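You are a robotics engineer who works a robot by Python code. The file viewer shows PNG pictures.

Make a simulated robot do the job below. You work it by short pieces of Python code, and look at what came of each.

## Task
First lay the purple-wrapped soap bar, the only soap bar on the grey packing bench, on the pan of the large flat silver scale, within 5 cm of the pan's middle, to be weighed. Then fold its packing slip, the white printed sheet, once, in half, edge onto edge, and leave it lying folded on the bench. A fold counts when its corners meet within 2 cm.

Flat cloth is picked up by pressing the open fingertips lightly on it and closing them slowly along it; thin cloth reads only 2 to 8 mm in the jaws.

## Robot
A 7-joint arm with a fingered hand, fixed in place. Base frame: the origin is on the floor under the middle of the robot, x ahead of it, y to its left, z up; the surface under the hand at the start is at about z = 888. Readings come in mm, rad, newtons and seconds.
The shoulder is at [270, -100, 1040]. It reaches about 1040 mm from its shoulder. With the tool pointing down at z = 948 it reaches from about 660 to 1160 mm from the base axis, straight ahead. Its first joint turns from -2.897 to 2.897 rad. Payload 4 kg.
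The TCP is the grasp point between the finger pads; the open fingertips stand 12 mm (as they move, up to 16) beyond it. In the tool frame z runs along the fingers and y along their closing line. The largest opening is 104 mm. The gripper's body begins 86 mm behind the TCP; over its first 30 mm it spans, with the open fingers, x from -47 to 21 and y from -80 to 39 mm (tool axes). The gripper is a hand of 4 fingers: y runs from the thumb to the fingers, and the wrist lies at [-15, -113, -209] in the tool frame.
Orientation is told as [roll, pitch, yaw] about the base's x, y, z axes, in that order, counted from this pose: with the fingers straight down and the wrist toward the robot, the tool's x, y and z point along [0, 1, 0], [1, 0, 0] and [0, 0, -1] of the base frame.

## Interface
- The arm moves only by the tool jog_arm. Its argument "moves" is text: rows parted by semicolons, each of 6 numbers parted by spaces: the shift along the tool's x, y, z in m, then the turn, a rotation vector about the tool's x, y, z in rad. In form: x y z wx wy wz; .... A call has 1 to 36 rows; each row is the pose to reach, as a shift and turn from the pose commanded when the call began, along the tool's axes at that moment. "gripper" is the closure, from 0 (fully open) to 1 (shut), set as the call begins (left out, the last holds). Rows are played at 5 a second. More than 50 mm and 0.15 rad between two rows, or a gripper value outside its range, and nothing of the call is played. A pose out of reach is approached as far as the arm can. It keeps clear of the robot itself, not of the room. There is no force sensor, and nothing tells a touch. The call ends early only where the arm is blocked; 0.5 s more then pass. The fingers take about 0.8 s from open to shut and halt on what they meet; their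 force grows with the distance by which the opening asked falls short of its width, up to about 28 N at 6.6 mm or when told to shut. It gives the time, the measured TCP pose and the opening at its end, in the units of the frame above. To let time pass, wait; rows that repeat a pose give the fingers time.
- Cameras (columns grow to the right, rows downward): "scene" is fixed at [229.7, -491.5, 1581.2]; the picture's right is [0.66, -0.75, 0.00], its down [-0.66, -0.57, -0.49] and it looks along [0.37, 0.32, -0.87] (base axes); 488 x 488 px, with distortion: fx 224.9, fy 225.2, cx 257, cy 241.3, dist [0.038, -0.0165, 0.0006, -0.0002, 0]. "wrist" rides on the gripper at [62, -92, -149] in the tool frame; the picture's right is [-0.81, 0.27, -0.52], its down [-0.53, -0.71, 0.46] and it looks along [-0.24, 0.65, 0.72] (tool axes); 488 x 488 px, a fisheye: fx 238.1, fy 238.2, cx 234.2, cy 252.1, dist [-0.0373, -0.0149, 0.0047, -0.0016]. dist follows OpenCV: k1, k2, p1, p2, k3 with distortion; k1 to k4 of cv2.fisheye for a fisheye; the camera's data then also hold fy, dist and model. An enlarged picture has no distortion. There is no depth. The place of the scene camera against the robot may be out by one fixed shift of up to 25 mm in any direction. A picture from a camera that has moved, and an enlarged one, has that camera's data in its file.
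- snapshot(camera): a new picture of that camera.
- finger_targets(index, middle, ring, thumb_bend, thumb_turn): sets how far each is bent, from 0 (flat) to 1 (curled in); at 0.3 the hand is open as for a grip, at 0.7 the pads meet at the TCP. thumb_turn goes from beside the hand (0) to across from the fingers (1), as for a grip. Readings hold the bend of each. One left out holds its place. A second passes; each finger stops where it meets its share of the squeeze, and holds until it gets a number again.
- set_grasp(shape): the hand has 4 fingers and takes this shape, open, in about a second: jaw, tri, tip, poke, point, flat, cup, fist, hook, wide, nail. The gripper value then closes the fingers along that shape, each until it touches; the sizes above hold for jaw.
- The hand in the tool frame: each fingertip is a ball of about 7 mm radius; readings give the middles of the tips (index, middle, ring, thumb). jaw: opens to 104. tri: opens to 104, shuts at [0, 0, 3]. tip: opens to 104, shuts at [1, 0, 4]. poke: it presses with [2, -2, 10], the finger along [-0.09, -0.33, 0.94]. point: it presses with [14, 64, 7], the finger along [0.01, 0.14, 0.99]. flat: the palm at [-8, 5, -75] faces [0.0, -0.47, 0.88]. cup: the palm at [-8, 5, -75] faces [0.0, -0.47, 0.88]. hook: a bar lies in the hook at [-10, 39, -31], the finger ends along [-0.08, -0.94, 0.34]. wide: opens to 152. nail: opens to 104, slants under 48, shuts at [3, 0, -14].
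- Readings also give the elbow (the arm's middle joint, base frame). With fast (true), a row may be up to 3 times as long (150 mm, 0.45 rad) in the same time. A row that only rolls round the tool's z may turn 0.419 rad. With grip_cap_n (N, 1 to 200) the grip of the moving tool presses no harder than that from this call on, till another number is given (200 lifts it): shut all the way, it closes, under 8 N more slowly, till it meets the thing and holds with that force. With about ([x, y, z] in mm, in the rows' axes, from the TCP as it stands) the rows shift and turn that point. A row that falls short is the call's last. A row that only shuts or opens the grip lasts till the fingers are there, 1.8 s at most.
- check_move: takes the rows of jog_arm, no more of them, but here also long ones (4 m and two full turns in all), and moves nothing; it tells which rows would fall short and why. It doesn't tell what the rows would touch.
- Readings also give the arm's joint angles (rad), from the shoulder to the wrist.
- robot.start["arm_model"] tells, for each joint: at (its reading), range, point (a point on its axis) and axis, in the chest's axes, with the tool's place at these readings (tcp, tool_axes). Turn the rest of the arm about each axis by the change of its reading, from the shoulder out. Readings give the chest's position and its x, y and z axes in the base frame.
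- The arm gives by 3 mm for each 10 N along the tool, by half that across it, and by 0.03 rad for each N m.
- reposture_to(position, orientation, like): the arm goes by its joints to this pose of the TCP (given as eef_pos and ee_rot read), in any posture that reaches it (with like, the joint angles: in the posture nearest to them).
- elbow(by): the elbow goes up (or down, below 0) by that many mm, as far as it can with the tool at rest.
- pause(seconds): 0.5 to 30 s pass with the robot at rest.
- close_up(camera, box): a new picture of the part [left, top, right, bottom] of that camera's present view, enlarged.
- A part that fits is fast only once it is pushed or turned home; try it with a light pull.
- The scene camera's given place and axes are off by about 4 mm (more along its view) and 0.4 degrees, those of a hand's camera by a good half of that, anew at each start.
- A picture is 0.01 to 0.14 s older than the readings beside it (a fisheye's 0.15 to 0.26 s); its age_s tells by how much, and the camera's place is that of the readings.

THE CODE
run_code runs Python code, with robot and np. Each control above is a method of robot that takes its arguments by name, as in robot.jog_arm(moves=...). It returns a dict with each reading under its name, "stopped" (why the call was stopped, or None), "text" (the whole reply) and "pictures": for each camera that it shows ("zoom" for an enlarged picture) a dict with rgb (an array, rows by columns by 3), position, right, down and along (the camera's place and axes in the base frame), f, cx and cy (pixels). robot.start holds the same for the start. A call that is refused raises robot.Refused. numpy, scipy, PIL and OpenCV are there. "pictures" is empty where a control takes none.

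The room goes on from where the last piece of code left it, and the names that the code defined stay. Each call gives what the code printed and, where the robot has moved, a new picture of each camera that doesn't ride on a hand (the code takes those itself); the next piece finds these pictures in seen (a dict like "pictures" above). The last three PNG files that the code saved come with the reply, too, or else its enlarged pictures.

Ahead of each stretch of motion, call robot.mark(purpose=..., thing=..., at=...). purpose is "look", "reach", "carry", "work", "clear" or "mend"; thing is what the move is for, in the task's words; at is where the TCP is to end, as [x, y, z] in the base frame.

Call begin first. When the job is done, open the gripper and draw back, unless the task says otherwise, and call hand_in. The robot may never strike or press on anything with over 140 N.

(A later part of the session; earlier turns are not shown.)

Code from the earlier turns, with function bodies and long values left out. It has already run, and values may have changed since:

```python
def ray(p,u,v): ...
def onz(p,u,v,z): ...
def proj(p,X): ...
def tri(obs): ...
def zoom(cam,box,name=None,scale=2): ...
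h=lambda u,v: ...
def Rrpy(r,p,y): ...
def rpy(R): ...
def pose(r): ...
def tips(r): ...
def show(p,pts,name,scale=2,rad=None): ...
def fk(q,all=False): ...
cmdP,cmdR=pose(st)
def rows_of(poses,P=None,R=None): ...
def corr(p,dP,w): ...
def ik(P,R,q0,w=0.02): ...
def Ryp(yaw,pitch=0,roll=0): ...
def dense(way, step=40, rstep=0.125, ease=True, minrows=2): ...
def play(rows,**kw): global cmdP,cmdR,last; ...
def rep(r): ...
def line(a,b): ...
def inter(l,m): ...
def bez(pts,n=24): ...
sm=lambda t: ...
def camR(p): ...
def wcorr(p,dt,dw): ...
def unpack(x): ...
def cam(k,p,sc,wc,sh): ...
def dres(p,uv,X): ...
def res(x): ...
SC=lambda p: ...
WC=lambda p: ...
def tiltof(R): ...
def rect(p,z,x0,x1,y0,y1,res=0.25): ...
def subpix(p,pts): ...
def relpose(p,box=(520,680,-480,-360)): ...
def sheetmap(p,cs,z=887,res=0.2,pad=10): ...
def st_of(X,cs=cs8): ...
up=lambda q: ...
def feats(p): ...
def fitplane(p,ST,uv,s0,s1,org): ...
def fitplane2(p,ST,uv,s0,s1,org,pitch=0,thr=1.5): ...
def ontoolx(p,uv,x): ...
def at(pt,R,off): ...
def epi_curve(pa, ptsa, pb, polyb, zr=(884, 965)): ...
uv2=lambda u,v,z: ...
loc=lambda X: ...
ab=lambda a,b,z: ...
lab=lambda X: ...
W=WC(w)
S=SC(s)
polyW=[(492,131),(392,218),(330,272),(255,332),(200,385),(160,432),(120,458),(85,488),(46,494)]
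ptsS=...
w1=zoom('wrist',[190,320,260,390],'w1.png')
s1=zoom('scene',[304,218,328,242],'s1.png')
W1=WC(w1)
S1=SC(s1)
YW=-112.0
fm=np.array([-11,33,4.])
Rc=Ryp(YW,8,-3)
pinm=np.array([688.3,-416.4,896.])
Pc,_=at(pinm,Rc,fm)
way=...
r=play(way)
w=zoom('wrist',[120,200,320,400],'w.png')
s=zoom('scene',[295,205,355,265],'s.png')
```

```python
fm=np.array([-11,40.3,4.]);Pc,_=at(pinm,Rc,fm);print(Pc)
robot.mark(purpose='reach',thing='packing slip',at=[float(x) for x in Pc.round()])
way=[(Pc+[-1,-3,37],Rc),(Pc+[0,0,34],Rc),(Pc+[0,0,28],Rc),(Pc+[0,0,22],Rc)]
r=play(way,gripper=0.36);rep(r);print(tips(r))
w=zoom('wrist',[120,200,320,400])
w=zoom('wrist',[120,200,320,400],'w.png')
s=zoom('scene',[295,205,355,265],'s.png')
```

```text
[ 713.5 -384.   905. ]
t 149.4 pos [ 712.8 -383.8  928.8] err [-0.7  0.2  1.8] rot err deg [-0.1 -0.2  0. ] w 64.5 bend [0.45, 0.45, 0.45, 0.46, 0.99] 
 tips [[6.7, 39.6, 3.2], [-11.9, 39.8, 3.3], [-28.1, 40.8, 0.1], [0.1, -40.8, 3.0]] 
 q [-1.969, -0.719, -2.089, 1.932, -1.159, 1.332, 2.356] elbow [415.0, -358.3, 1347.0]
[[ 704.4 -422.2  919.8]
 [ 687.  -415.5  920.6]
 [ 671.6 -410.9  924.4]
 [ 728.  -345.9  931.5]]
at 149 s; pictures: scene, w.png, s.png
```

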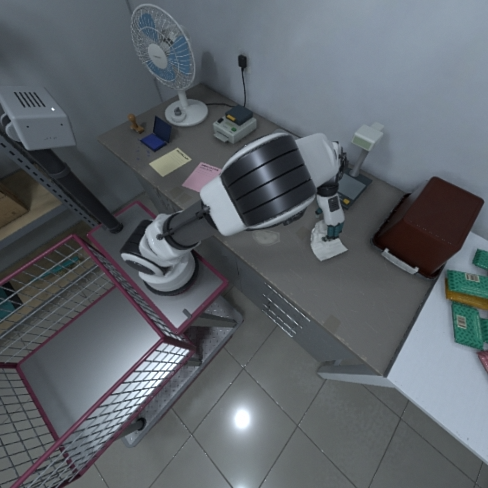

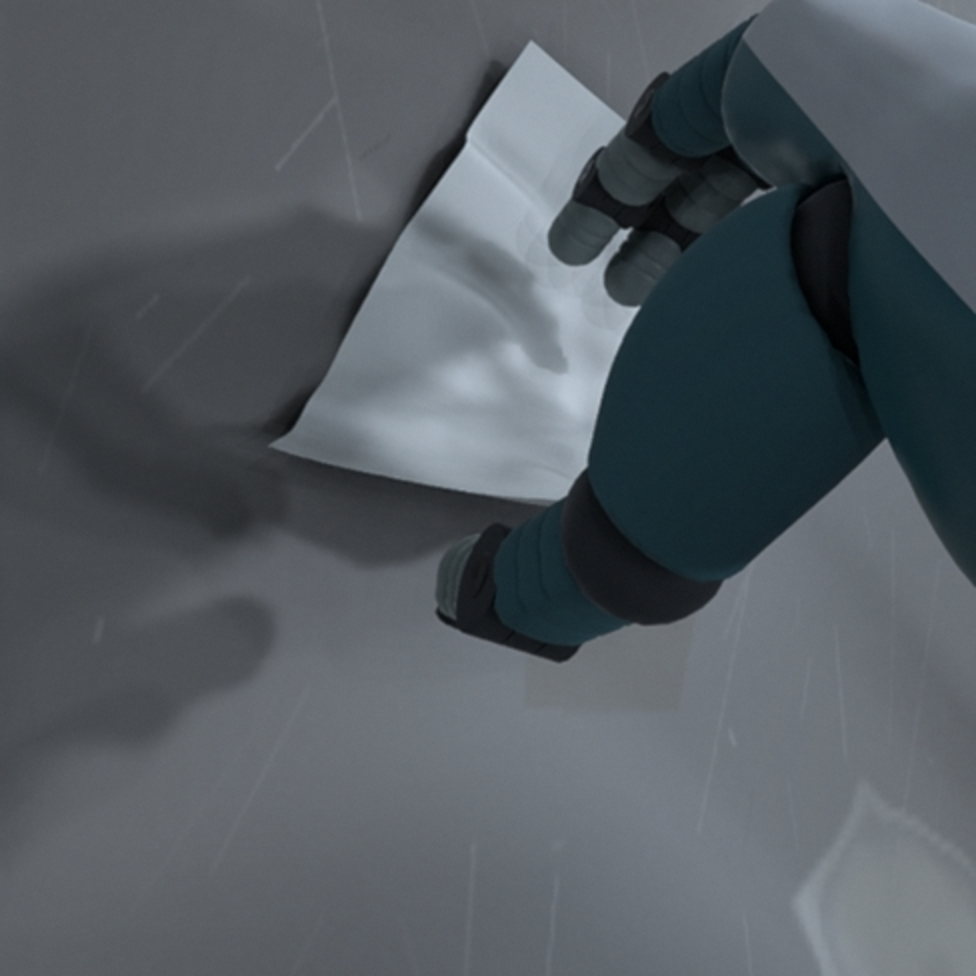

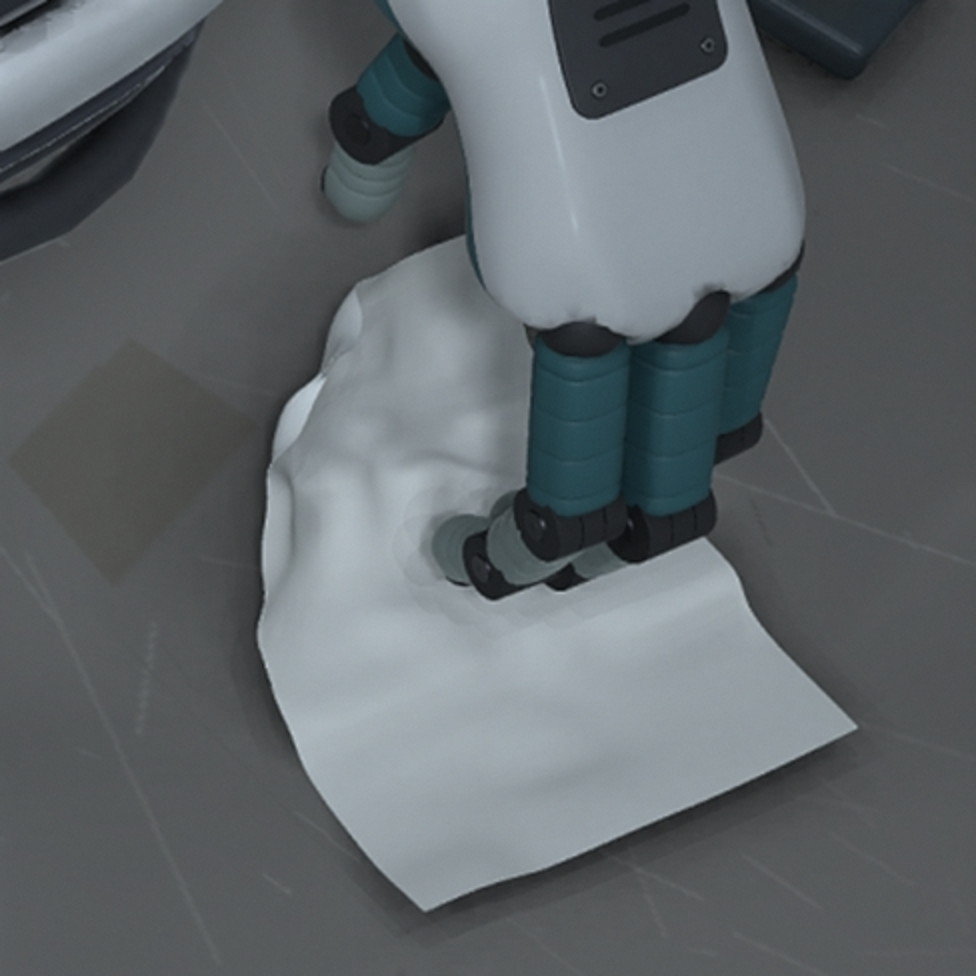

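```python
way=[(Pc+[0.5,0,z],Rc) for z in (14,7,1,-3,-6)]
r=play(way);rep(r);print(tips(r))
w=zoom('wrist',[120,200,320,400])
w=zoom('wrist',[120,200,320,400],'w.png')
s=zoom('scene',[295,205,355,265],'s.png')
```

```text
t 150.9 pos [ 713.6 -383.6  904.7] err [-0.4  0.4  5.7] rot err deg [-0.7 -0.3  0.1] w 64.1 bend [0.45, 0.45, 0.45, 0.46, 0.99] 
 tips [[5.4, 38.9, 3.9], [-11.9, 39.8, 3.3], [-28.1, 40.8, 0.1], [0.1, -40.8, 3.0]] 
 q [-1.995, -0.756, -2.122, 1.948, -1.208, 1.314, 2.409] elbow [427.8, -362.9, 1332.7]
[[ 704.3 -420.9  895.6]
 [ 687.9 -415.4  896.8]
 [ 672.4 -410.8  900.5]
 [ 728.8 -345.7  907. ]]
at 151 s; pictures: scene, w.png, s.png
```

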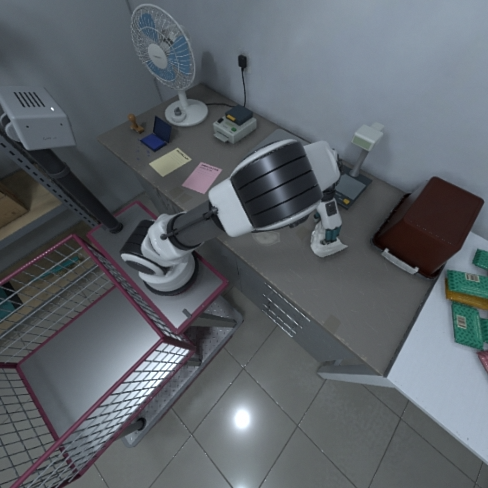

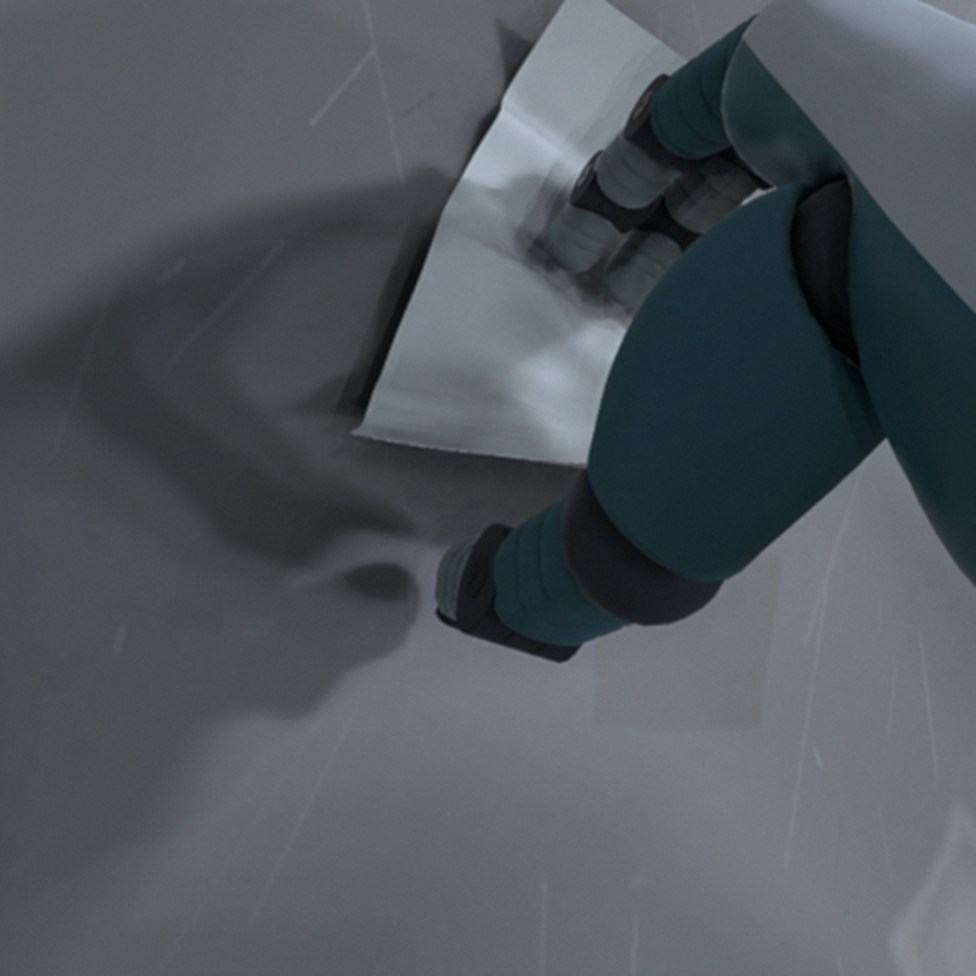

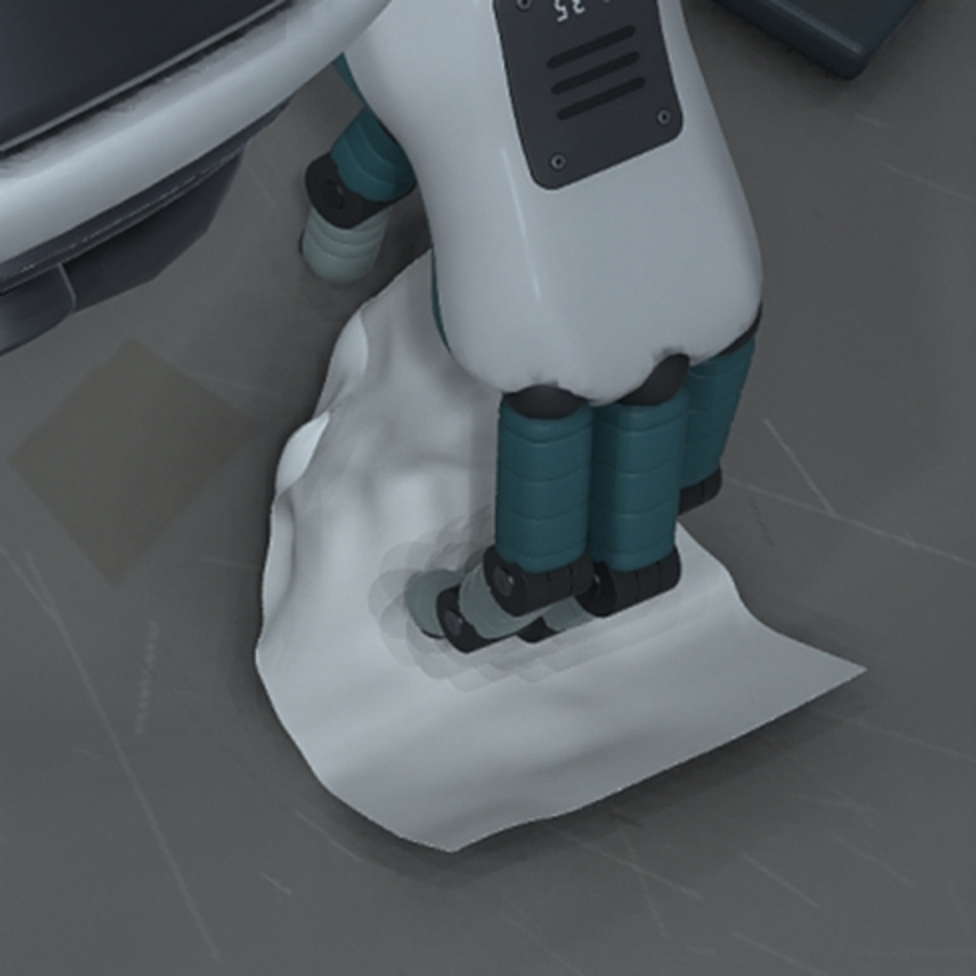

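```python
robot.mark(purpose='work',thing='packing slip',at=[714,-384,905])
r=robot.finger_targets(thumb_bend=0.82);last=r
rep(r);print(tips(r))
w=zoom('wrist',[130,200,310,380])
w=zoom('wrist',[130,200,310,380],'w.png')
s=zoom('scene',[300,212,350,262],'s.png')
```

```text
t 152.1 pos [ 713.5 -383.8  904.6] err [-0.5  0.2  5.6] rot err deg [-0.9 -0.3  0. ] w 13.1 bend [0.46, 0.45, 0.45, 0.82, 1.0] 
 tips [[5.4, 38.9, 3.9], [-11.9, 39.8, 3.3], [-28.1, 40.8, 0.1], [7.3, 13.7, -7.4]] 
 q [-1.997, -0.756, -2.122, 1.95, -1.21, 1.314, 2.409] elbow [427.8, -362.9, 1332.7]
[[ 704.2 -421.1  895.6]
 [ 687.8 -415.6  896.7]
 [ 672.3 -411.   900.4]
 [ 715.1 -400.1  909.9]]
at 152 s; pictures: scene, w.png, s.png
```

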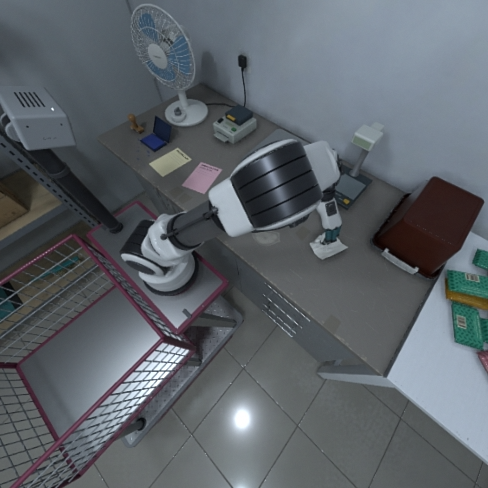

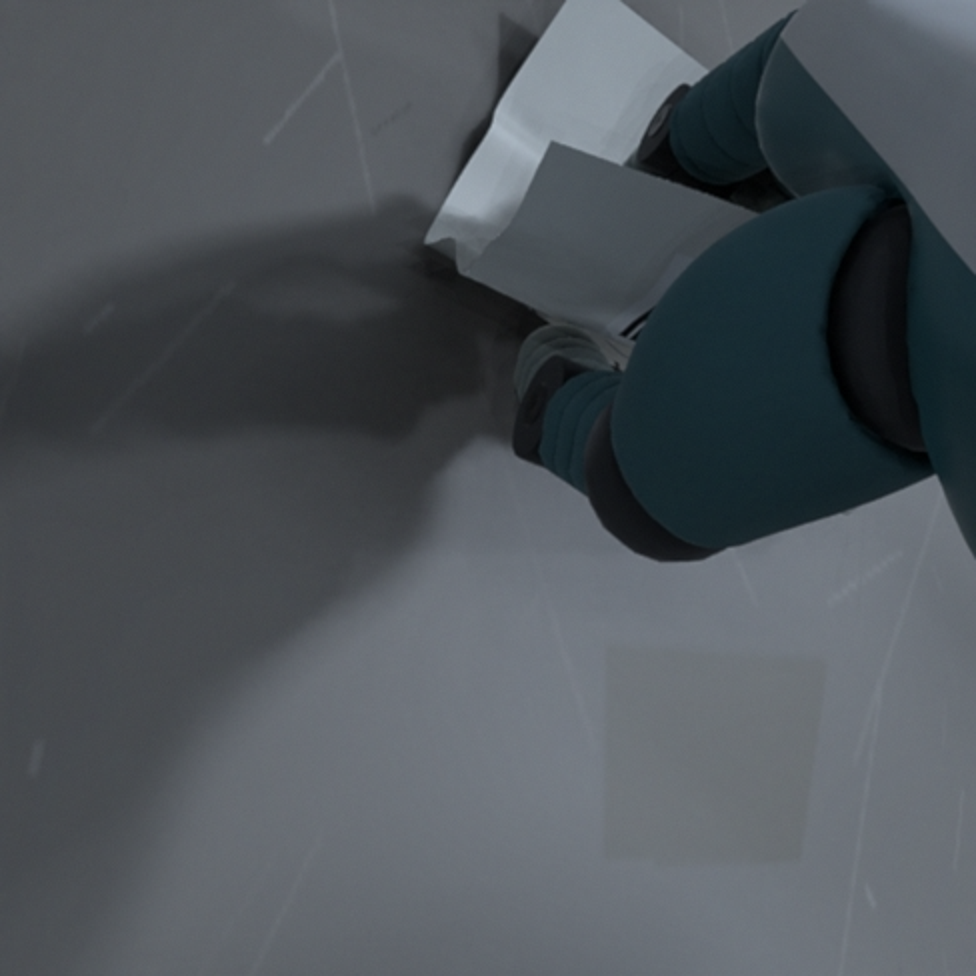

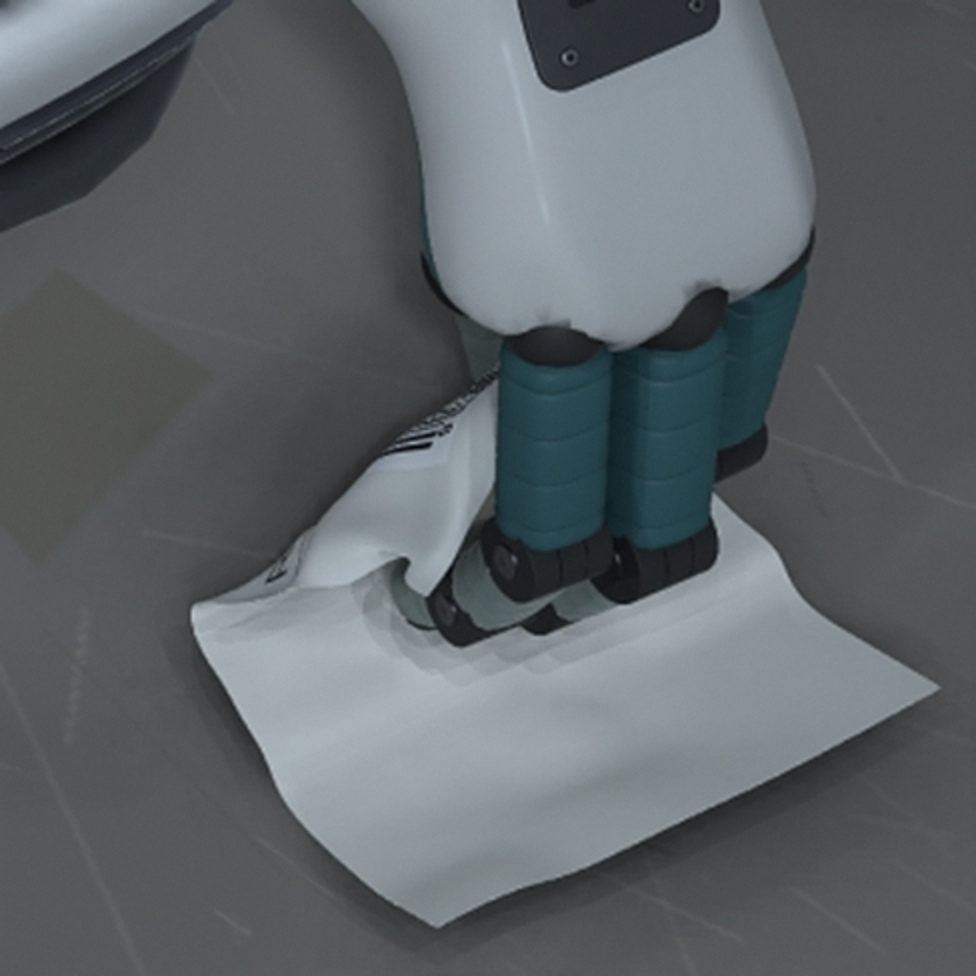

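```python
W=WC(w);S=SC(s);print(W['position'])
for nm,uv in dict(spineR=(425,243),a=(455,238),b=(460,272),c=(515,220),BR=(551,142),e70=(750,210),kR=(497,112)).items():
    print(nm,[onz(W,*h(*uv),z).round(1).tolist() for z in (890,900,910,925,940,950,960)])
for nm,uv in dict(spineL=(192,612),l1=(300,592),l2=(400,557),BL=(422,598),e=(497,480),TL=(438,928),TR=(941,688)).items():
    print(nm,[onz(S,*h(*uv),z).round(1).tolist() for z in (890,900,910,925,940,950,960)])
w0=zoom('wrist',[195,200,275,280],'w0.png')
s1=zoom('scene',[307,229,331,253],'s1.png')
```

```text
[ 802.8 -339.  1063.2]
spineR [[735.4, -424.0, 890.0], [739.3, -419.1, 900.0], [743.2, -414.2, 910.0], [749.0, -406.8, 925.0], [754.8, -399.4, 940.0], [758.7, -394.5, 950.0], [762.6, -389.6, 960.0]]
a [[729.3, -426.6, 890.0], [733.6, -421.6, 900.0], [737.8, -416.5, 910.0], [744.2, -408.9, 925.0], [750.5, -401.3, 940.0], [754.8, -396.3, 950.0], [759.0, -391.2, 960.0]]
b [[727.7, -419.8, 890.0], [732.1, -415.2, 900.0], [736.4, -410.5, 910.0], [742.9, -403.5, 925.0], [749.4, -396.5, 940.0], [753.7, -391.8, 950.0], [758.1, -387.2, 960.0]]
c [[716.6, -434.0, 890.0], [721.6, -428.5, 900.0], [726.6, -423.0, 910.0], [734.0, -414.8, 925.0], [741.5, -406.6, 940.0], [746.5, -401.1, 950.0], [751.4, -395.6, 960.0]]
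BR [[709.1, -454.6, 890.0], [714.5, -448.0, 900.0], [719.9, -441.3, 910.0], [728.0, -431.3, 925.0], [736.1, -421.2, 940.0], [741.5, -414.6, 950.0], [746.9, -407.9, 960.0]]
e70 [[655.0, -453.6, 890.0], [663.5, -447.0, 900.0], [672.0, -440.4, 910.0], [684.8, -430.4, 925.0], [697.6, -420.5, 940.0], [706.2, -413.9, 950.0], [714.7, -407.3, 960.0]]
kR [[722.1, -457.6, 890.0], [726.8, -450.8, 900.0], [731.5, -443.9, 910.0], [738.4, -433.7, 925.0], [745.4, -423.4, 940.0], [750.1, -416.5, 950.0], [754.7, -409.7, 960.0]]
spineL [[647.6, -380.6, 890.0], [641.6, -382.2, 900.0], [635.7, -383.9, 910.0], [626.8, -386.4, 925.0], [617.9, -388.8, 940.0], [612.0, -390.5, 950.0], [606.1, -392.1, 960.0]]
l1 [[663.6, -392.6, 890.0], [657.4, -394.0, 900.0], [651.3, -395.5, 910.0], [642.0, -397.7, 925.0], [632.8, -399.9, 940.0], [626.6, -401.4, 950.0], [620.5, -402.9, 960.0]]
l2 [[681.3, -401.9, 890.0], [674.9, -403.2, 900.0], [668.5, -404.5, 910.0], [658.9, -406.5, 925.0], [649.2, -408.5, 940.0], [642.8, -409.9, 950.0], [636.4, -411.2, 960.0]]
BL [[676.9, -409.4, 890.0], [670.6, -410.7, 900.0], [664.2, -411.9, 910.0], [654.7, -413.7, 925.0], [645.1, -415.6, 940.0], [638.8, -416.8, 950.0], [632.4, -418.0, 960.0]]
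e [[706.3, -406.0, 890.0], [699.5, -407.3, 900.0], [692.7, -408.6, 910.0], [682.5, -410.5, 925.0], [672.4, -412.4, 940.0], [665.6, -413.7, 950.0], [658.8, -414.9, 960.0]]
TL [[624.7, -447.2, 890.0], [619.1, -447.9, 900.0], [613.5, -448.6, 910.0], [605.1, -449.6, 925.0], [596.7, -450.6, 940.0], [591.1, -451.2, 950.0], [585.5, -451.9, 960.0]]
TR [[722.0, -487.5, 890.0], [715.0, -487.6, 900.0], [708.0, -487.7, 910.0], [697.4, -487.8, 925.0], [686.9, -487.9, 940.0], [679.9, -488.0, 950.0], [672.9, -488.1, 960.0]]
at 152 s; pictures: w0.png, s1.png
```

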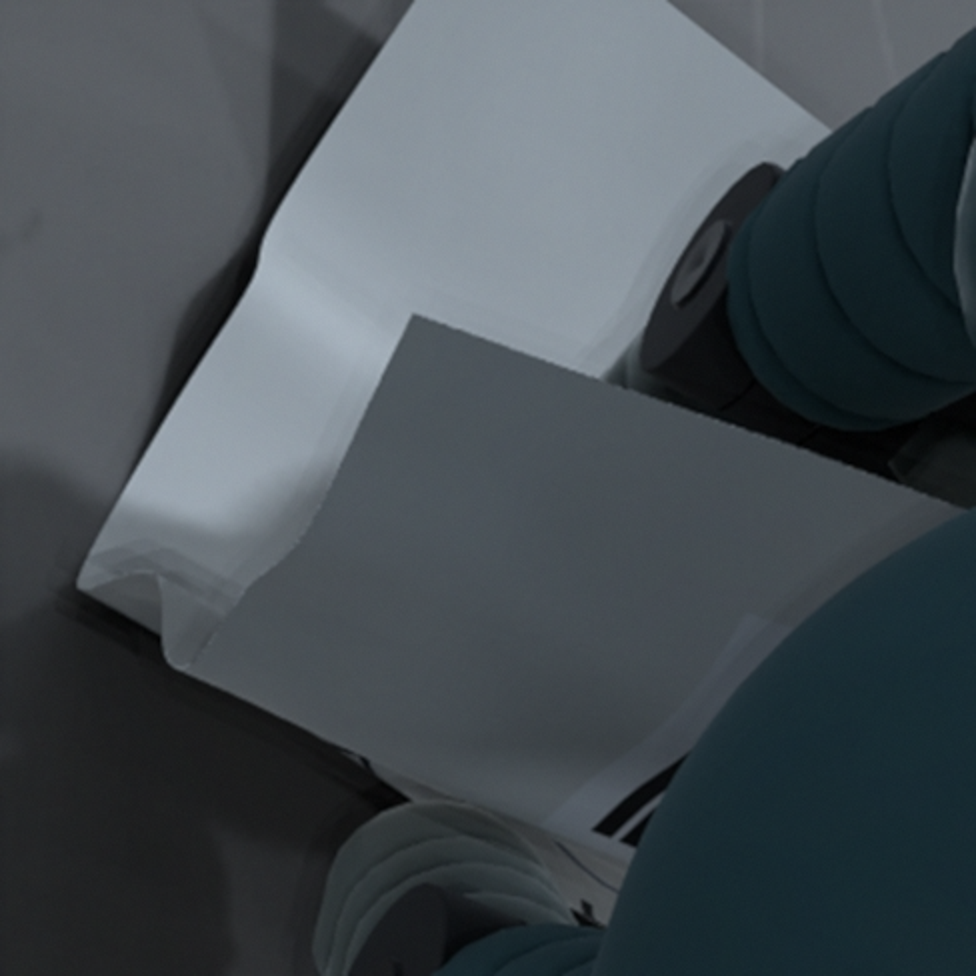

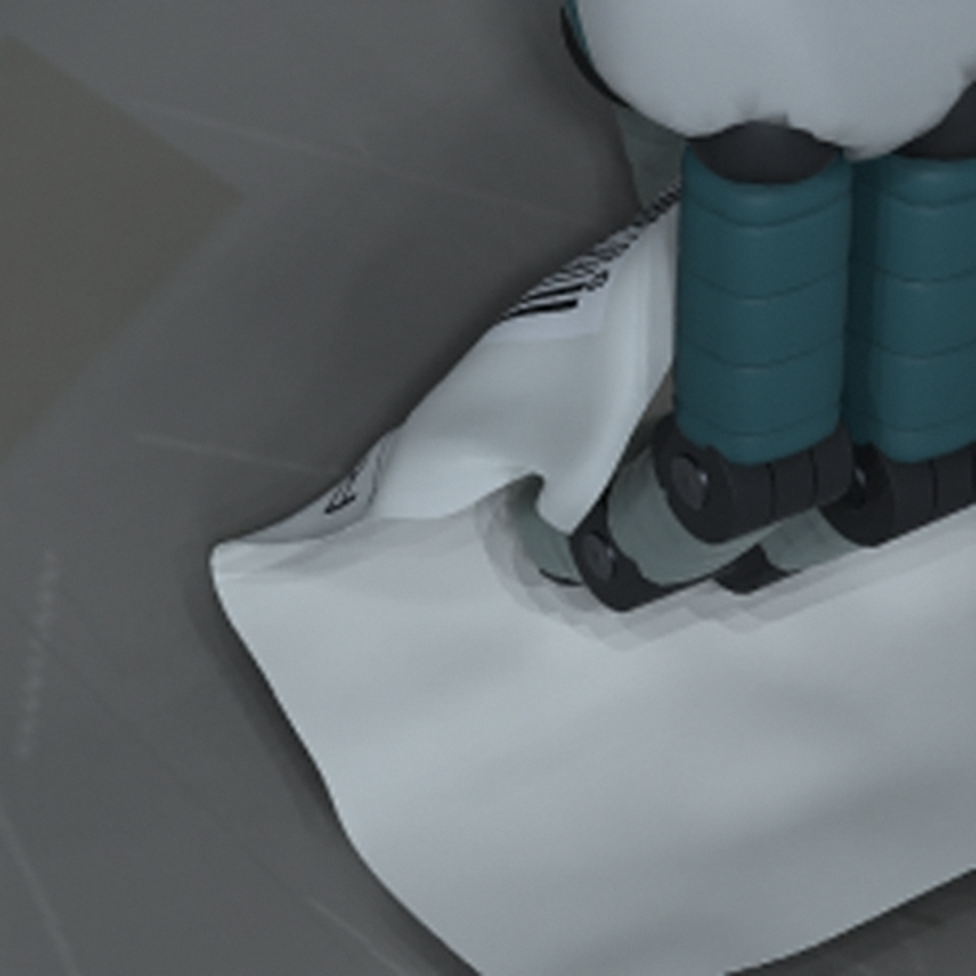

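```python
fmid=np.array([-3.3,39.4,3.6]);ptc=cmdP+cmdR@fmid
Pe,_=at(ptc,Ryp(YW,32,-3),fmid)
robot.mark(purpose='work',thing='packing slip',at=[float(x) for x in (Pe+[0,0,5]).round()])
way=[at(ptc,Ryp(YW,p,-3),fmid) for p in (11,16,22,27,31,32)]
r=play(way);rep(r);print(tips(r))
w=zoom('wrist',[130,200,310,380])
w=zoom('wrist',[130,200,310,380],'w.png')
s=zoom('scene',[300,212,350,262],'s.png')
```

```text
t 153.8 pos [ 710.5 -392.7  917.8] err [-0.9 -2.2  3.9] rot err deg [-1.  -0.2  0.1] w 11.9 bend [0.46, 0.45, 0.45, 0.83, 1.0] 
 tips [[5.7, 37.1, 3.5], [-11.9, 39.8, 3.3], [-28.1, 40.8, 0.1], [7.3, 13.7, -7.4]] 
 q [-1.717, -0.834, -1.95, 1.89, -0.977, 1.161, 2.103] elbow [354.3, -413.3, 1314.1]
[[ 704.7 -422.5  895.4]
 [ 687.4 -418.6  894.8]
 [ 671.4 -415.4  897.6]
 [ 711.9 -409.8  916.8]]
at 154 s; pictures: scene, w.png, s.png
```

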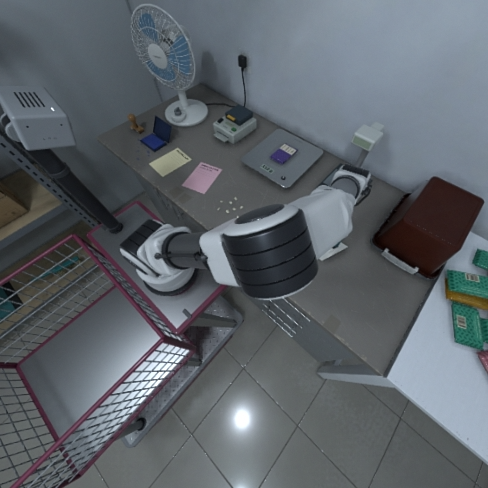

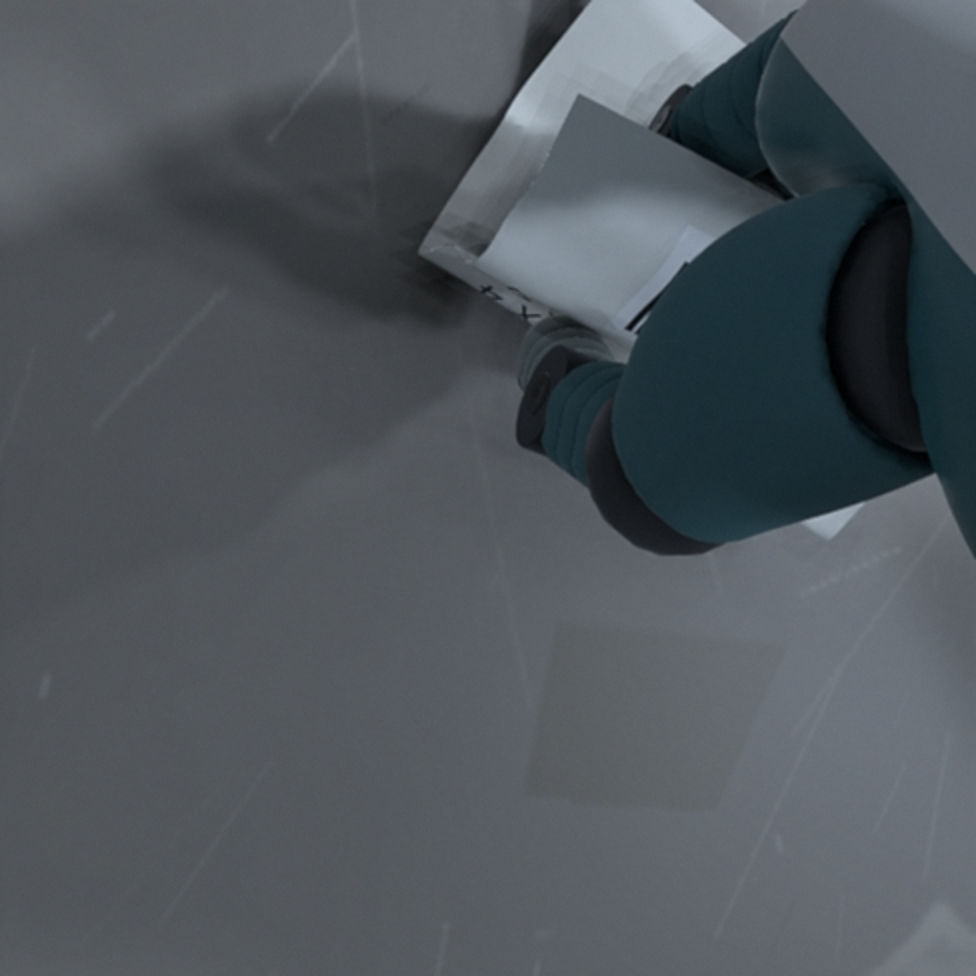

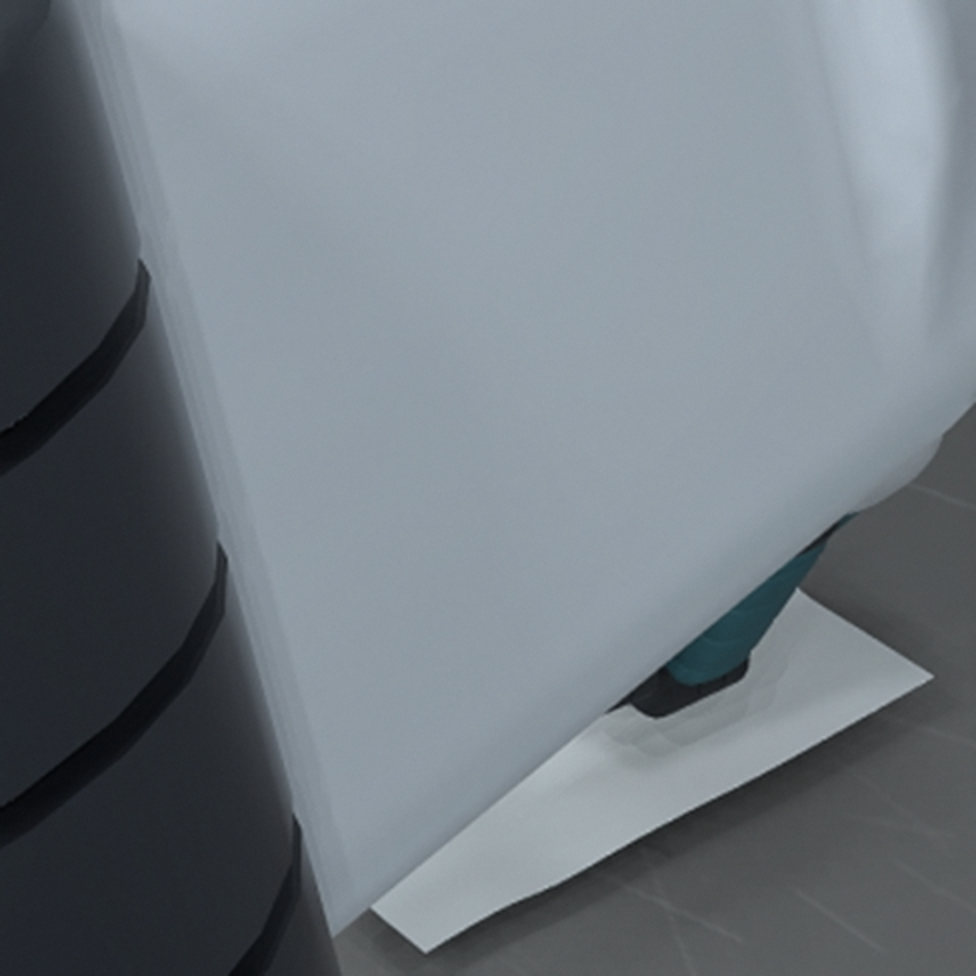

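```python
W=WC(w);S=SC(s);print(W['position'])
for nm,uv in dict(spineR=(418,252),b=(478,260),c=(527,190),BR=(580,94),e=(783,200),spineL=(830,540)).items():
    print(nm,[onz(W,*h(*uv),z).round(1).tolist() for z in (890,900,910,925,940,950,960)])
for nm,uv in dict(TL=(426,953),TR=(934,677)).items():
    print(nm,[onz(S,*h(*uv),z).round(1).tolist() for z in (890,900,910,925)])
w0=zoom('wrist',[195,195,285,285],'w0.png')
w1=zoom('wrist',[180,170,340,330],'w1.png')
```

```text
[ 773.3 -411.8 1093.9]
spineR [[736.1, -421.8, 890.0], [737.9, -421.3, 900.0], [739.8, -420.8, 910.0], [742.5, -420.1, 925.0], [745.2, -419.3, 940.0], [747.1, -418.9, 950.0], [748.9, -418.4, 960.0]]
b [[724.2, -422.7, 890.0], [726.6, -422.2, 900.0], [729.0, -421.7, 910.0], [732.6, -420.9, 925.0], [736.2, -420.1, 940.0], [738.6, -419.5, 950.0], [741.1, -419.0, 960.0]]
c [[717.2, -438.5, 890.0], [720.0, -437.2, 900.0], [722.7, -435.9, 910.0], [726.9, -433.9, 925.0], [731.0, -431.9, 940.0], [733.7, -430.6, 950.0], [736.5, -429.3, 960.0]]
BR [[710.3, -460.1, 890.0], [713.4, -457.8, 900.0], [716.5, -455.4, 910.0], [721.1, -451.8, 925.0], [725.8, -448.3, 940.0], [728.9, -445.9, 950.0], [732.0, -443.5, 960.0]]
e [[660.3, -449.6, 890.0], [665.8, -447.7, 900.0], [671.4, -445.9, 910.0], [679.7, -443.1, 925.0], [688.0, -440.3, 940.0], [693.5, -438.5, 950.0], [699.1, -436.6, 960.0]]
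spineL [[633.3, -378.6, 890.0], [640.2, -380.2, 900.0], [647.0, -381.9, 910.0], [657.3, -384.3, 925.0], [667.6, -386.8, 940.0], [674.5, -388.4, 950.0], [681.4, -390.0, 960.0]]
TL [[619.4, -448.3, 890.0], [613.9, -448.9, 900.0], [608.4, -449.6, 910.0], [600.1, -450.6, 925.0]]
TR [[723.1, -485.5, 890.0], [716.1, -485.6, 900.0], [709.0, -485.7, 910.0], [698.5, -485.9, 925.0]]
at 154 s; pictures: w0.png, w1.png
```

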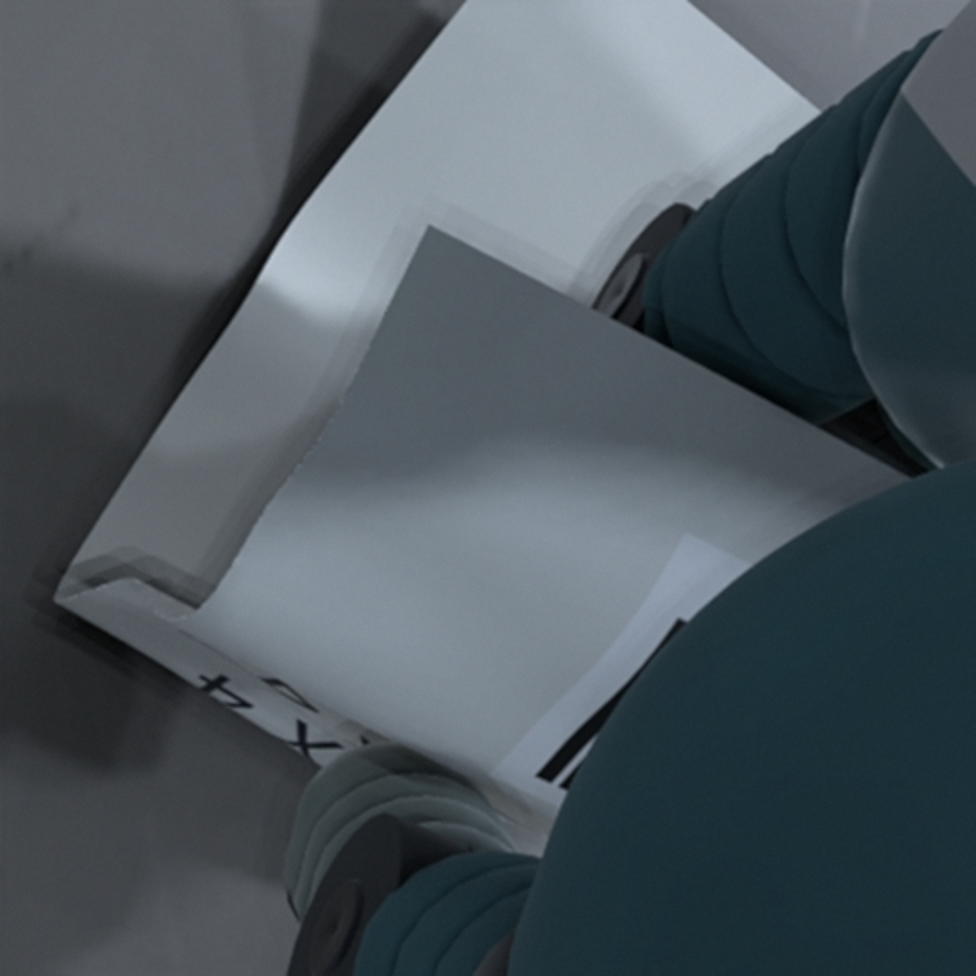

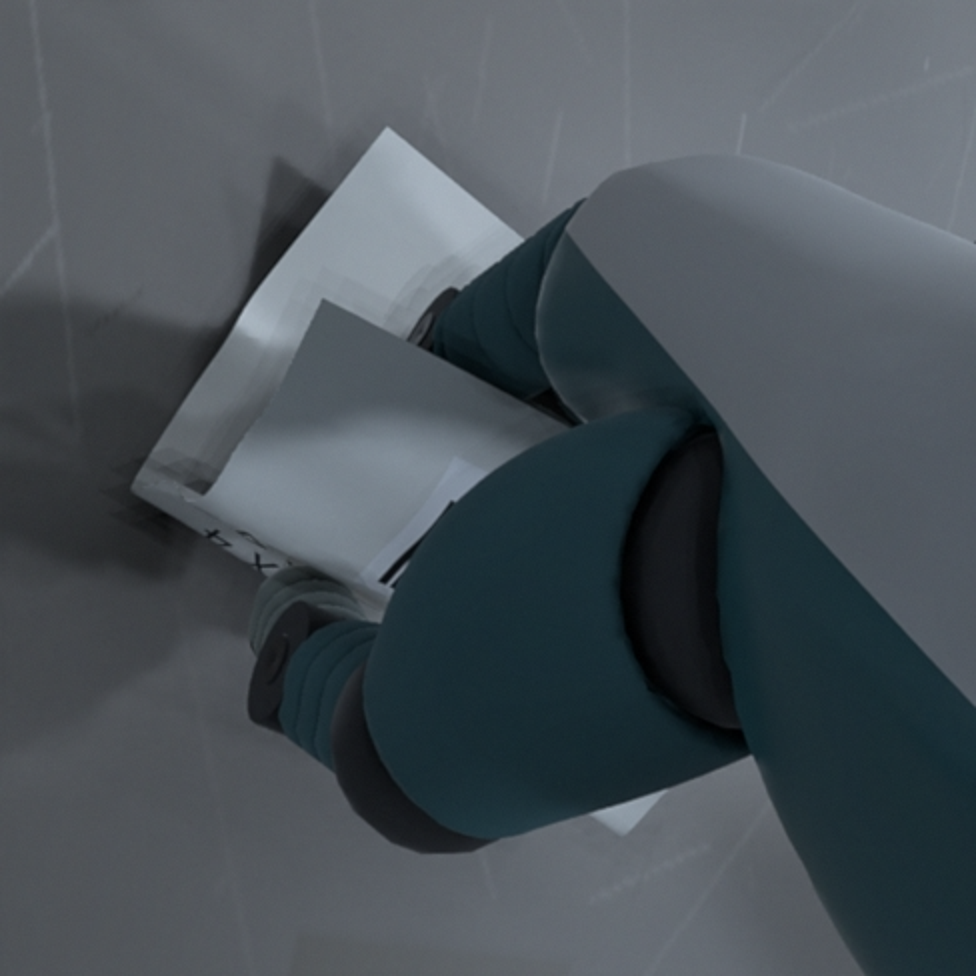

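```python
robot.mark(purpose='work',thing='packing slip',at=[711,-393,918])
r=robot.finger_targets(thumb_bend=0.3);last=r
rep(r);print(tips(r))
w=zoom('wrist',[170,170,340,340])
w=zoom('wrist',[170,170,340,340],'w.png')
s=zoom('scene',[300,212,350,262],'s.png')
```

```text
t 155.3 pos [ 710.6 -392.4  917.4] err [-0.8 -1.9  3.5] rot err deg [-0.9 -0.2  0.2] w 81.6 bend [0.47, 0.45, 0.45, 0.33, 0.99] 
 tips [[6.1, 37.3, 4.2], [-11.9, 39.8, 3.3], [-28.1, 40.8, 0.1], [-3.5, -58.8, 2.8]] 
 q [-1.716, -0.836, -1.95, 1.888, -0.976, 1.159, 2.101] elbow [354.3, -413.3, 1314.1]
[[ 705.3 -422.1  894.3]
 [ 687.5 -418.3  894.4]
 [ 671.5 -415.1  897.2]
 [ 726.2 -343.   945.6]]
at 155 s; pictures: scene, w.png, s.png
```

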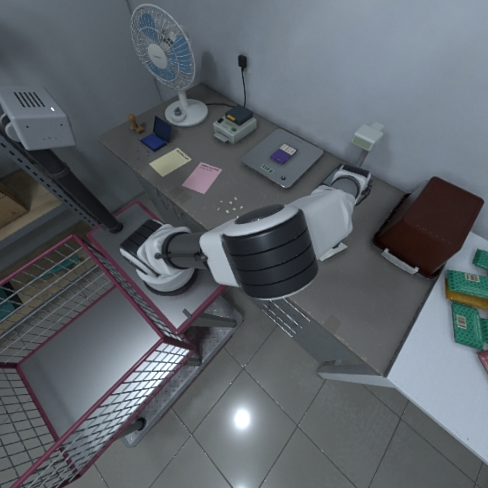

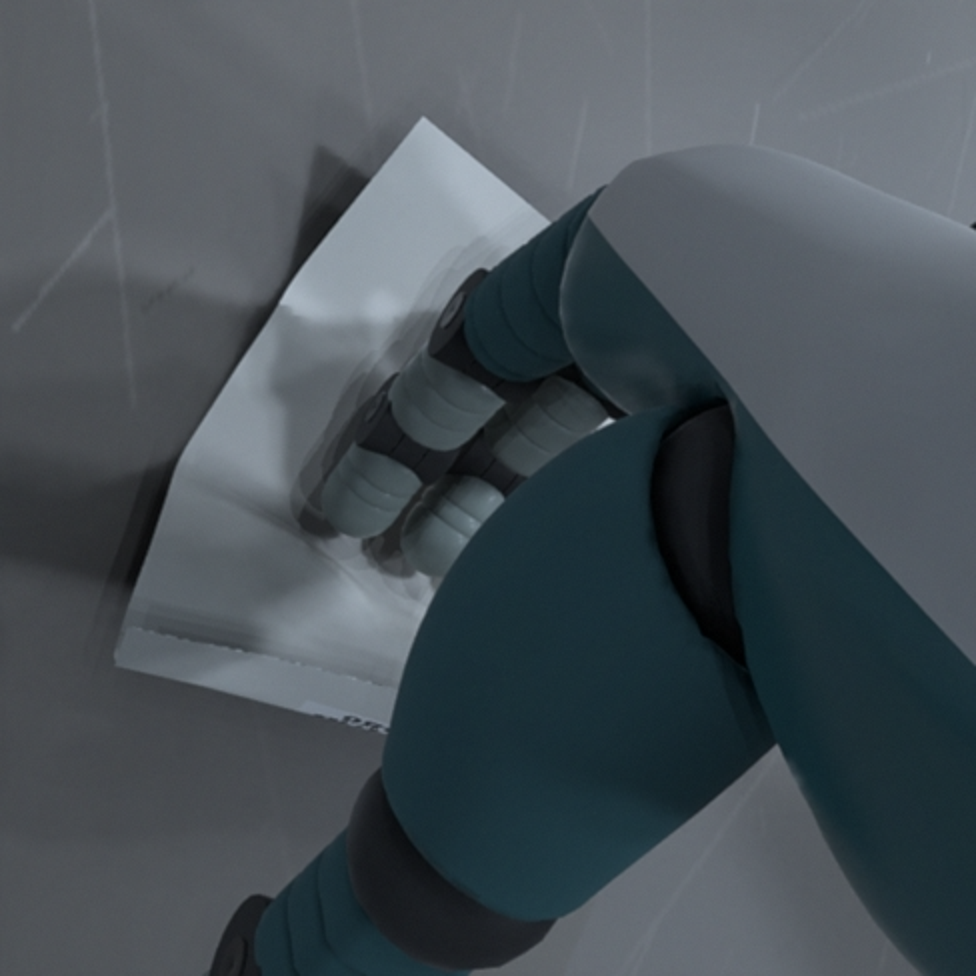

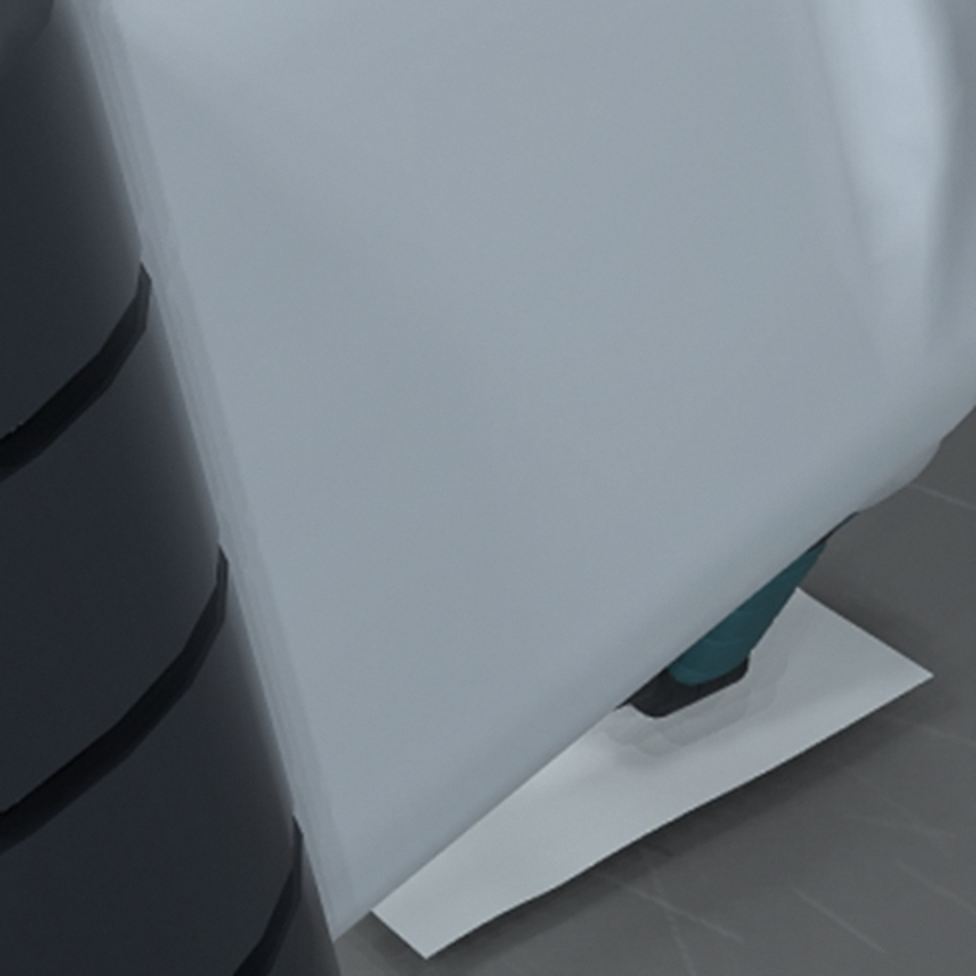

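```python
W=WC(w);S=SC(s);print(W['position'])
for nm,uv in dict(spineR=(180,455),b=(115,662),BR=(135,628),e=(395,687)).items():
    print(nm,[onz(W,*h(*uv),z).round(1).tolist() for z in (890,900,910,920,930,940,950)])
print(tri([(W,*h(423,116)),(S,*h(934,675))]))
w1=zoom('wrist',[150,230,300,380],'w1.png')
w2=zoom('wrist',[170,255,250,335],'w2.png')
```

```text
[ 773.3 -411.9 1093.9]
spineR [[736.3, -422.0, 890.0], [738.1, -421.5, 900.0], [739.9, -421.0, 910.0], [741.7, -420.5, 920.0], [743.6, -420.0, 930.0], [745.4, -419.5, 940.0], [747.2, -419.0, 950.0]]
b [[739.9, -385.5, 890.0], [741.5, -386.8, 900.0], [743.2, -388.1, 910.0], [744.8, -389.4, 920.0], [746.4, -390.6, 930.0], [748.1, -391.9, 940.0], [749.7, -393.2, 950.0]]
BR [[737.8, -391.6, 890.0], [739.5, -392.6, 900.0], [741.2, -393.6, 910.0], [743.0, -394.6, 920.0], [744.7, -395.6, 930.0], [746.5, -396.6, 940.0], [748.2, -397.6, 950.0]]
e [[688.9, -388.8, 890.0], [693.1, -389.9, 900.0], [697.2, -391.1, 910.0], [701.3, -392.2, 920.0], [705.5, -393.3, 930.0], [709.6, -394.5, 940.0], [713.8, -395.6, 950.0]]
(array([ 711. , -485.5,  907.6]), [np.float64(0.010137096222836902), np.float64(0.010137096222885179)])
at 155 s; pictures: w1.png, w2.png
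```

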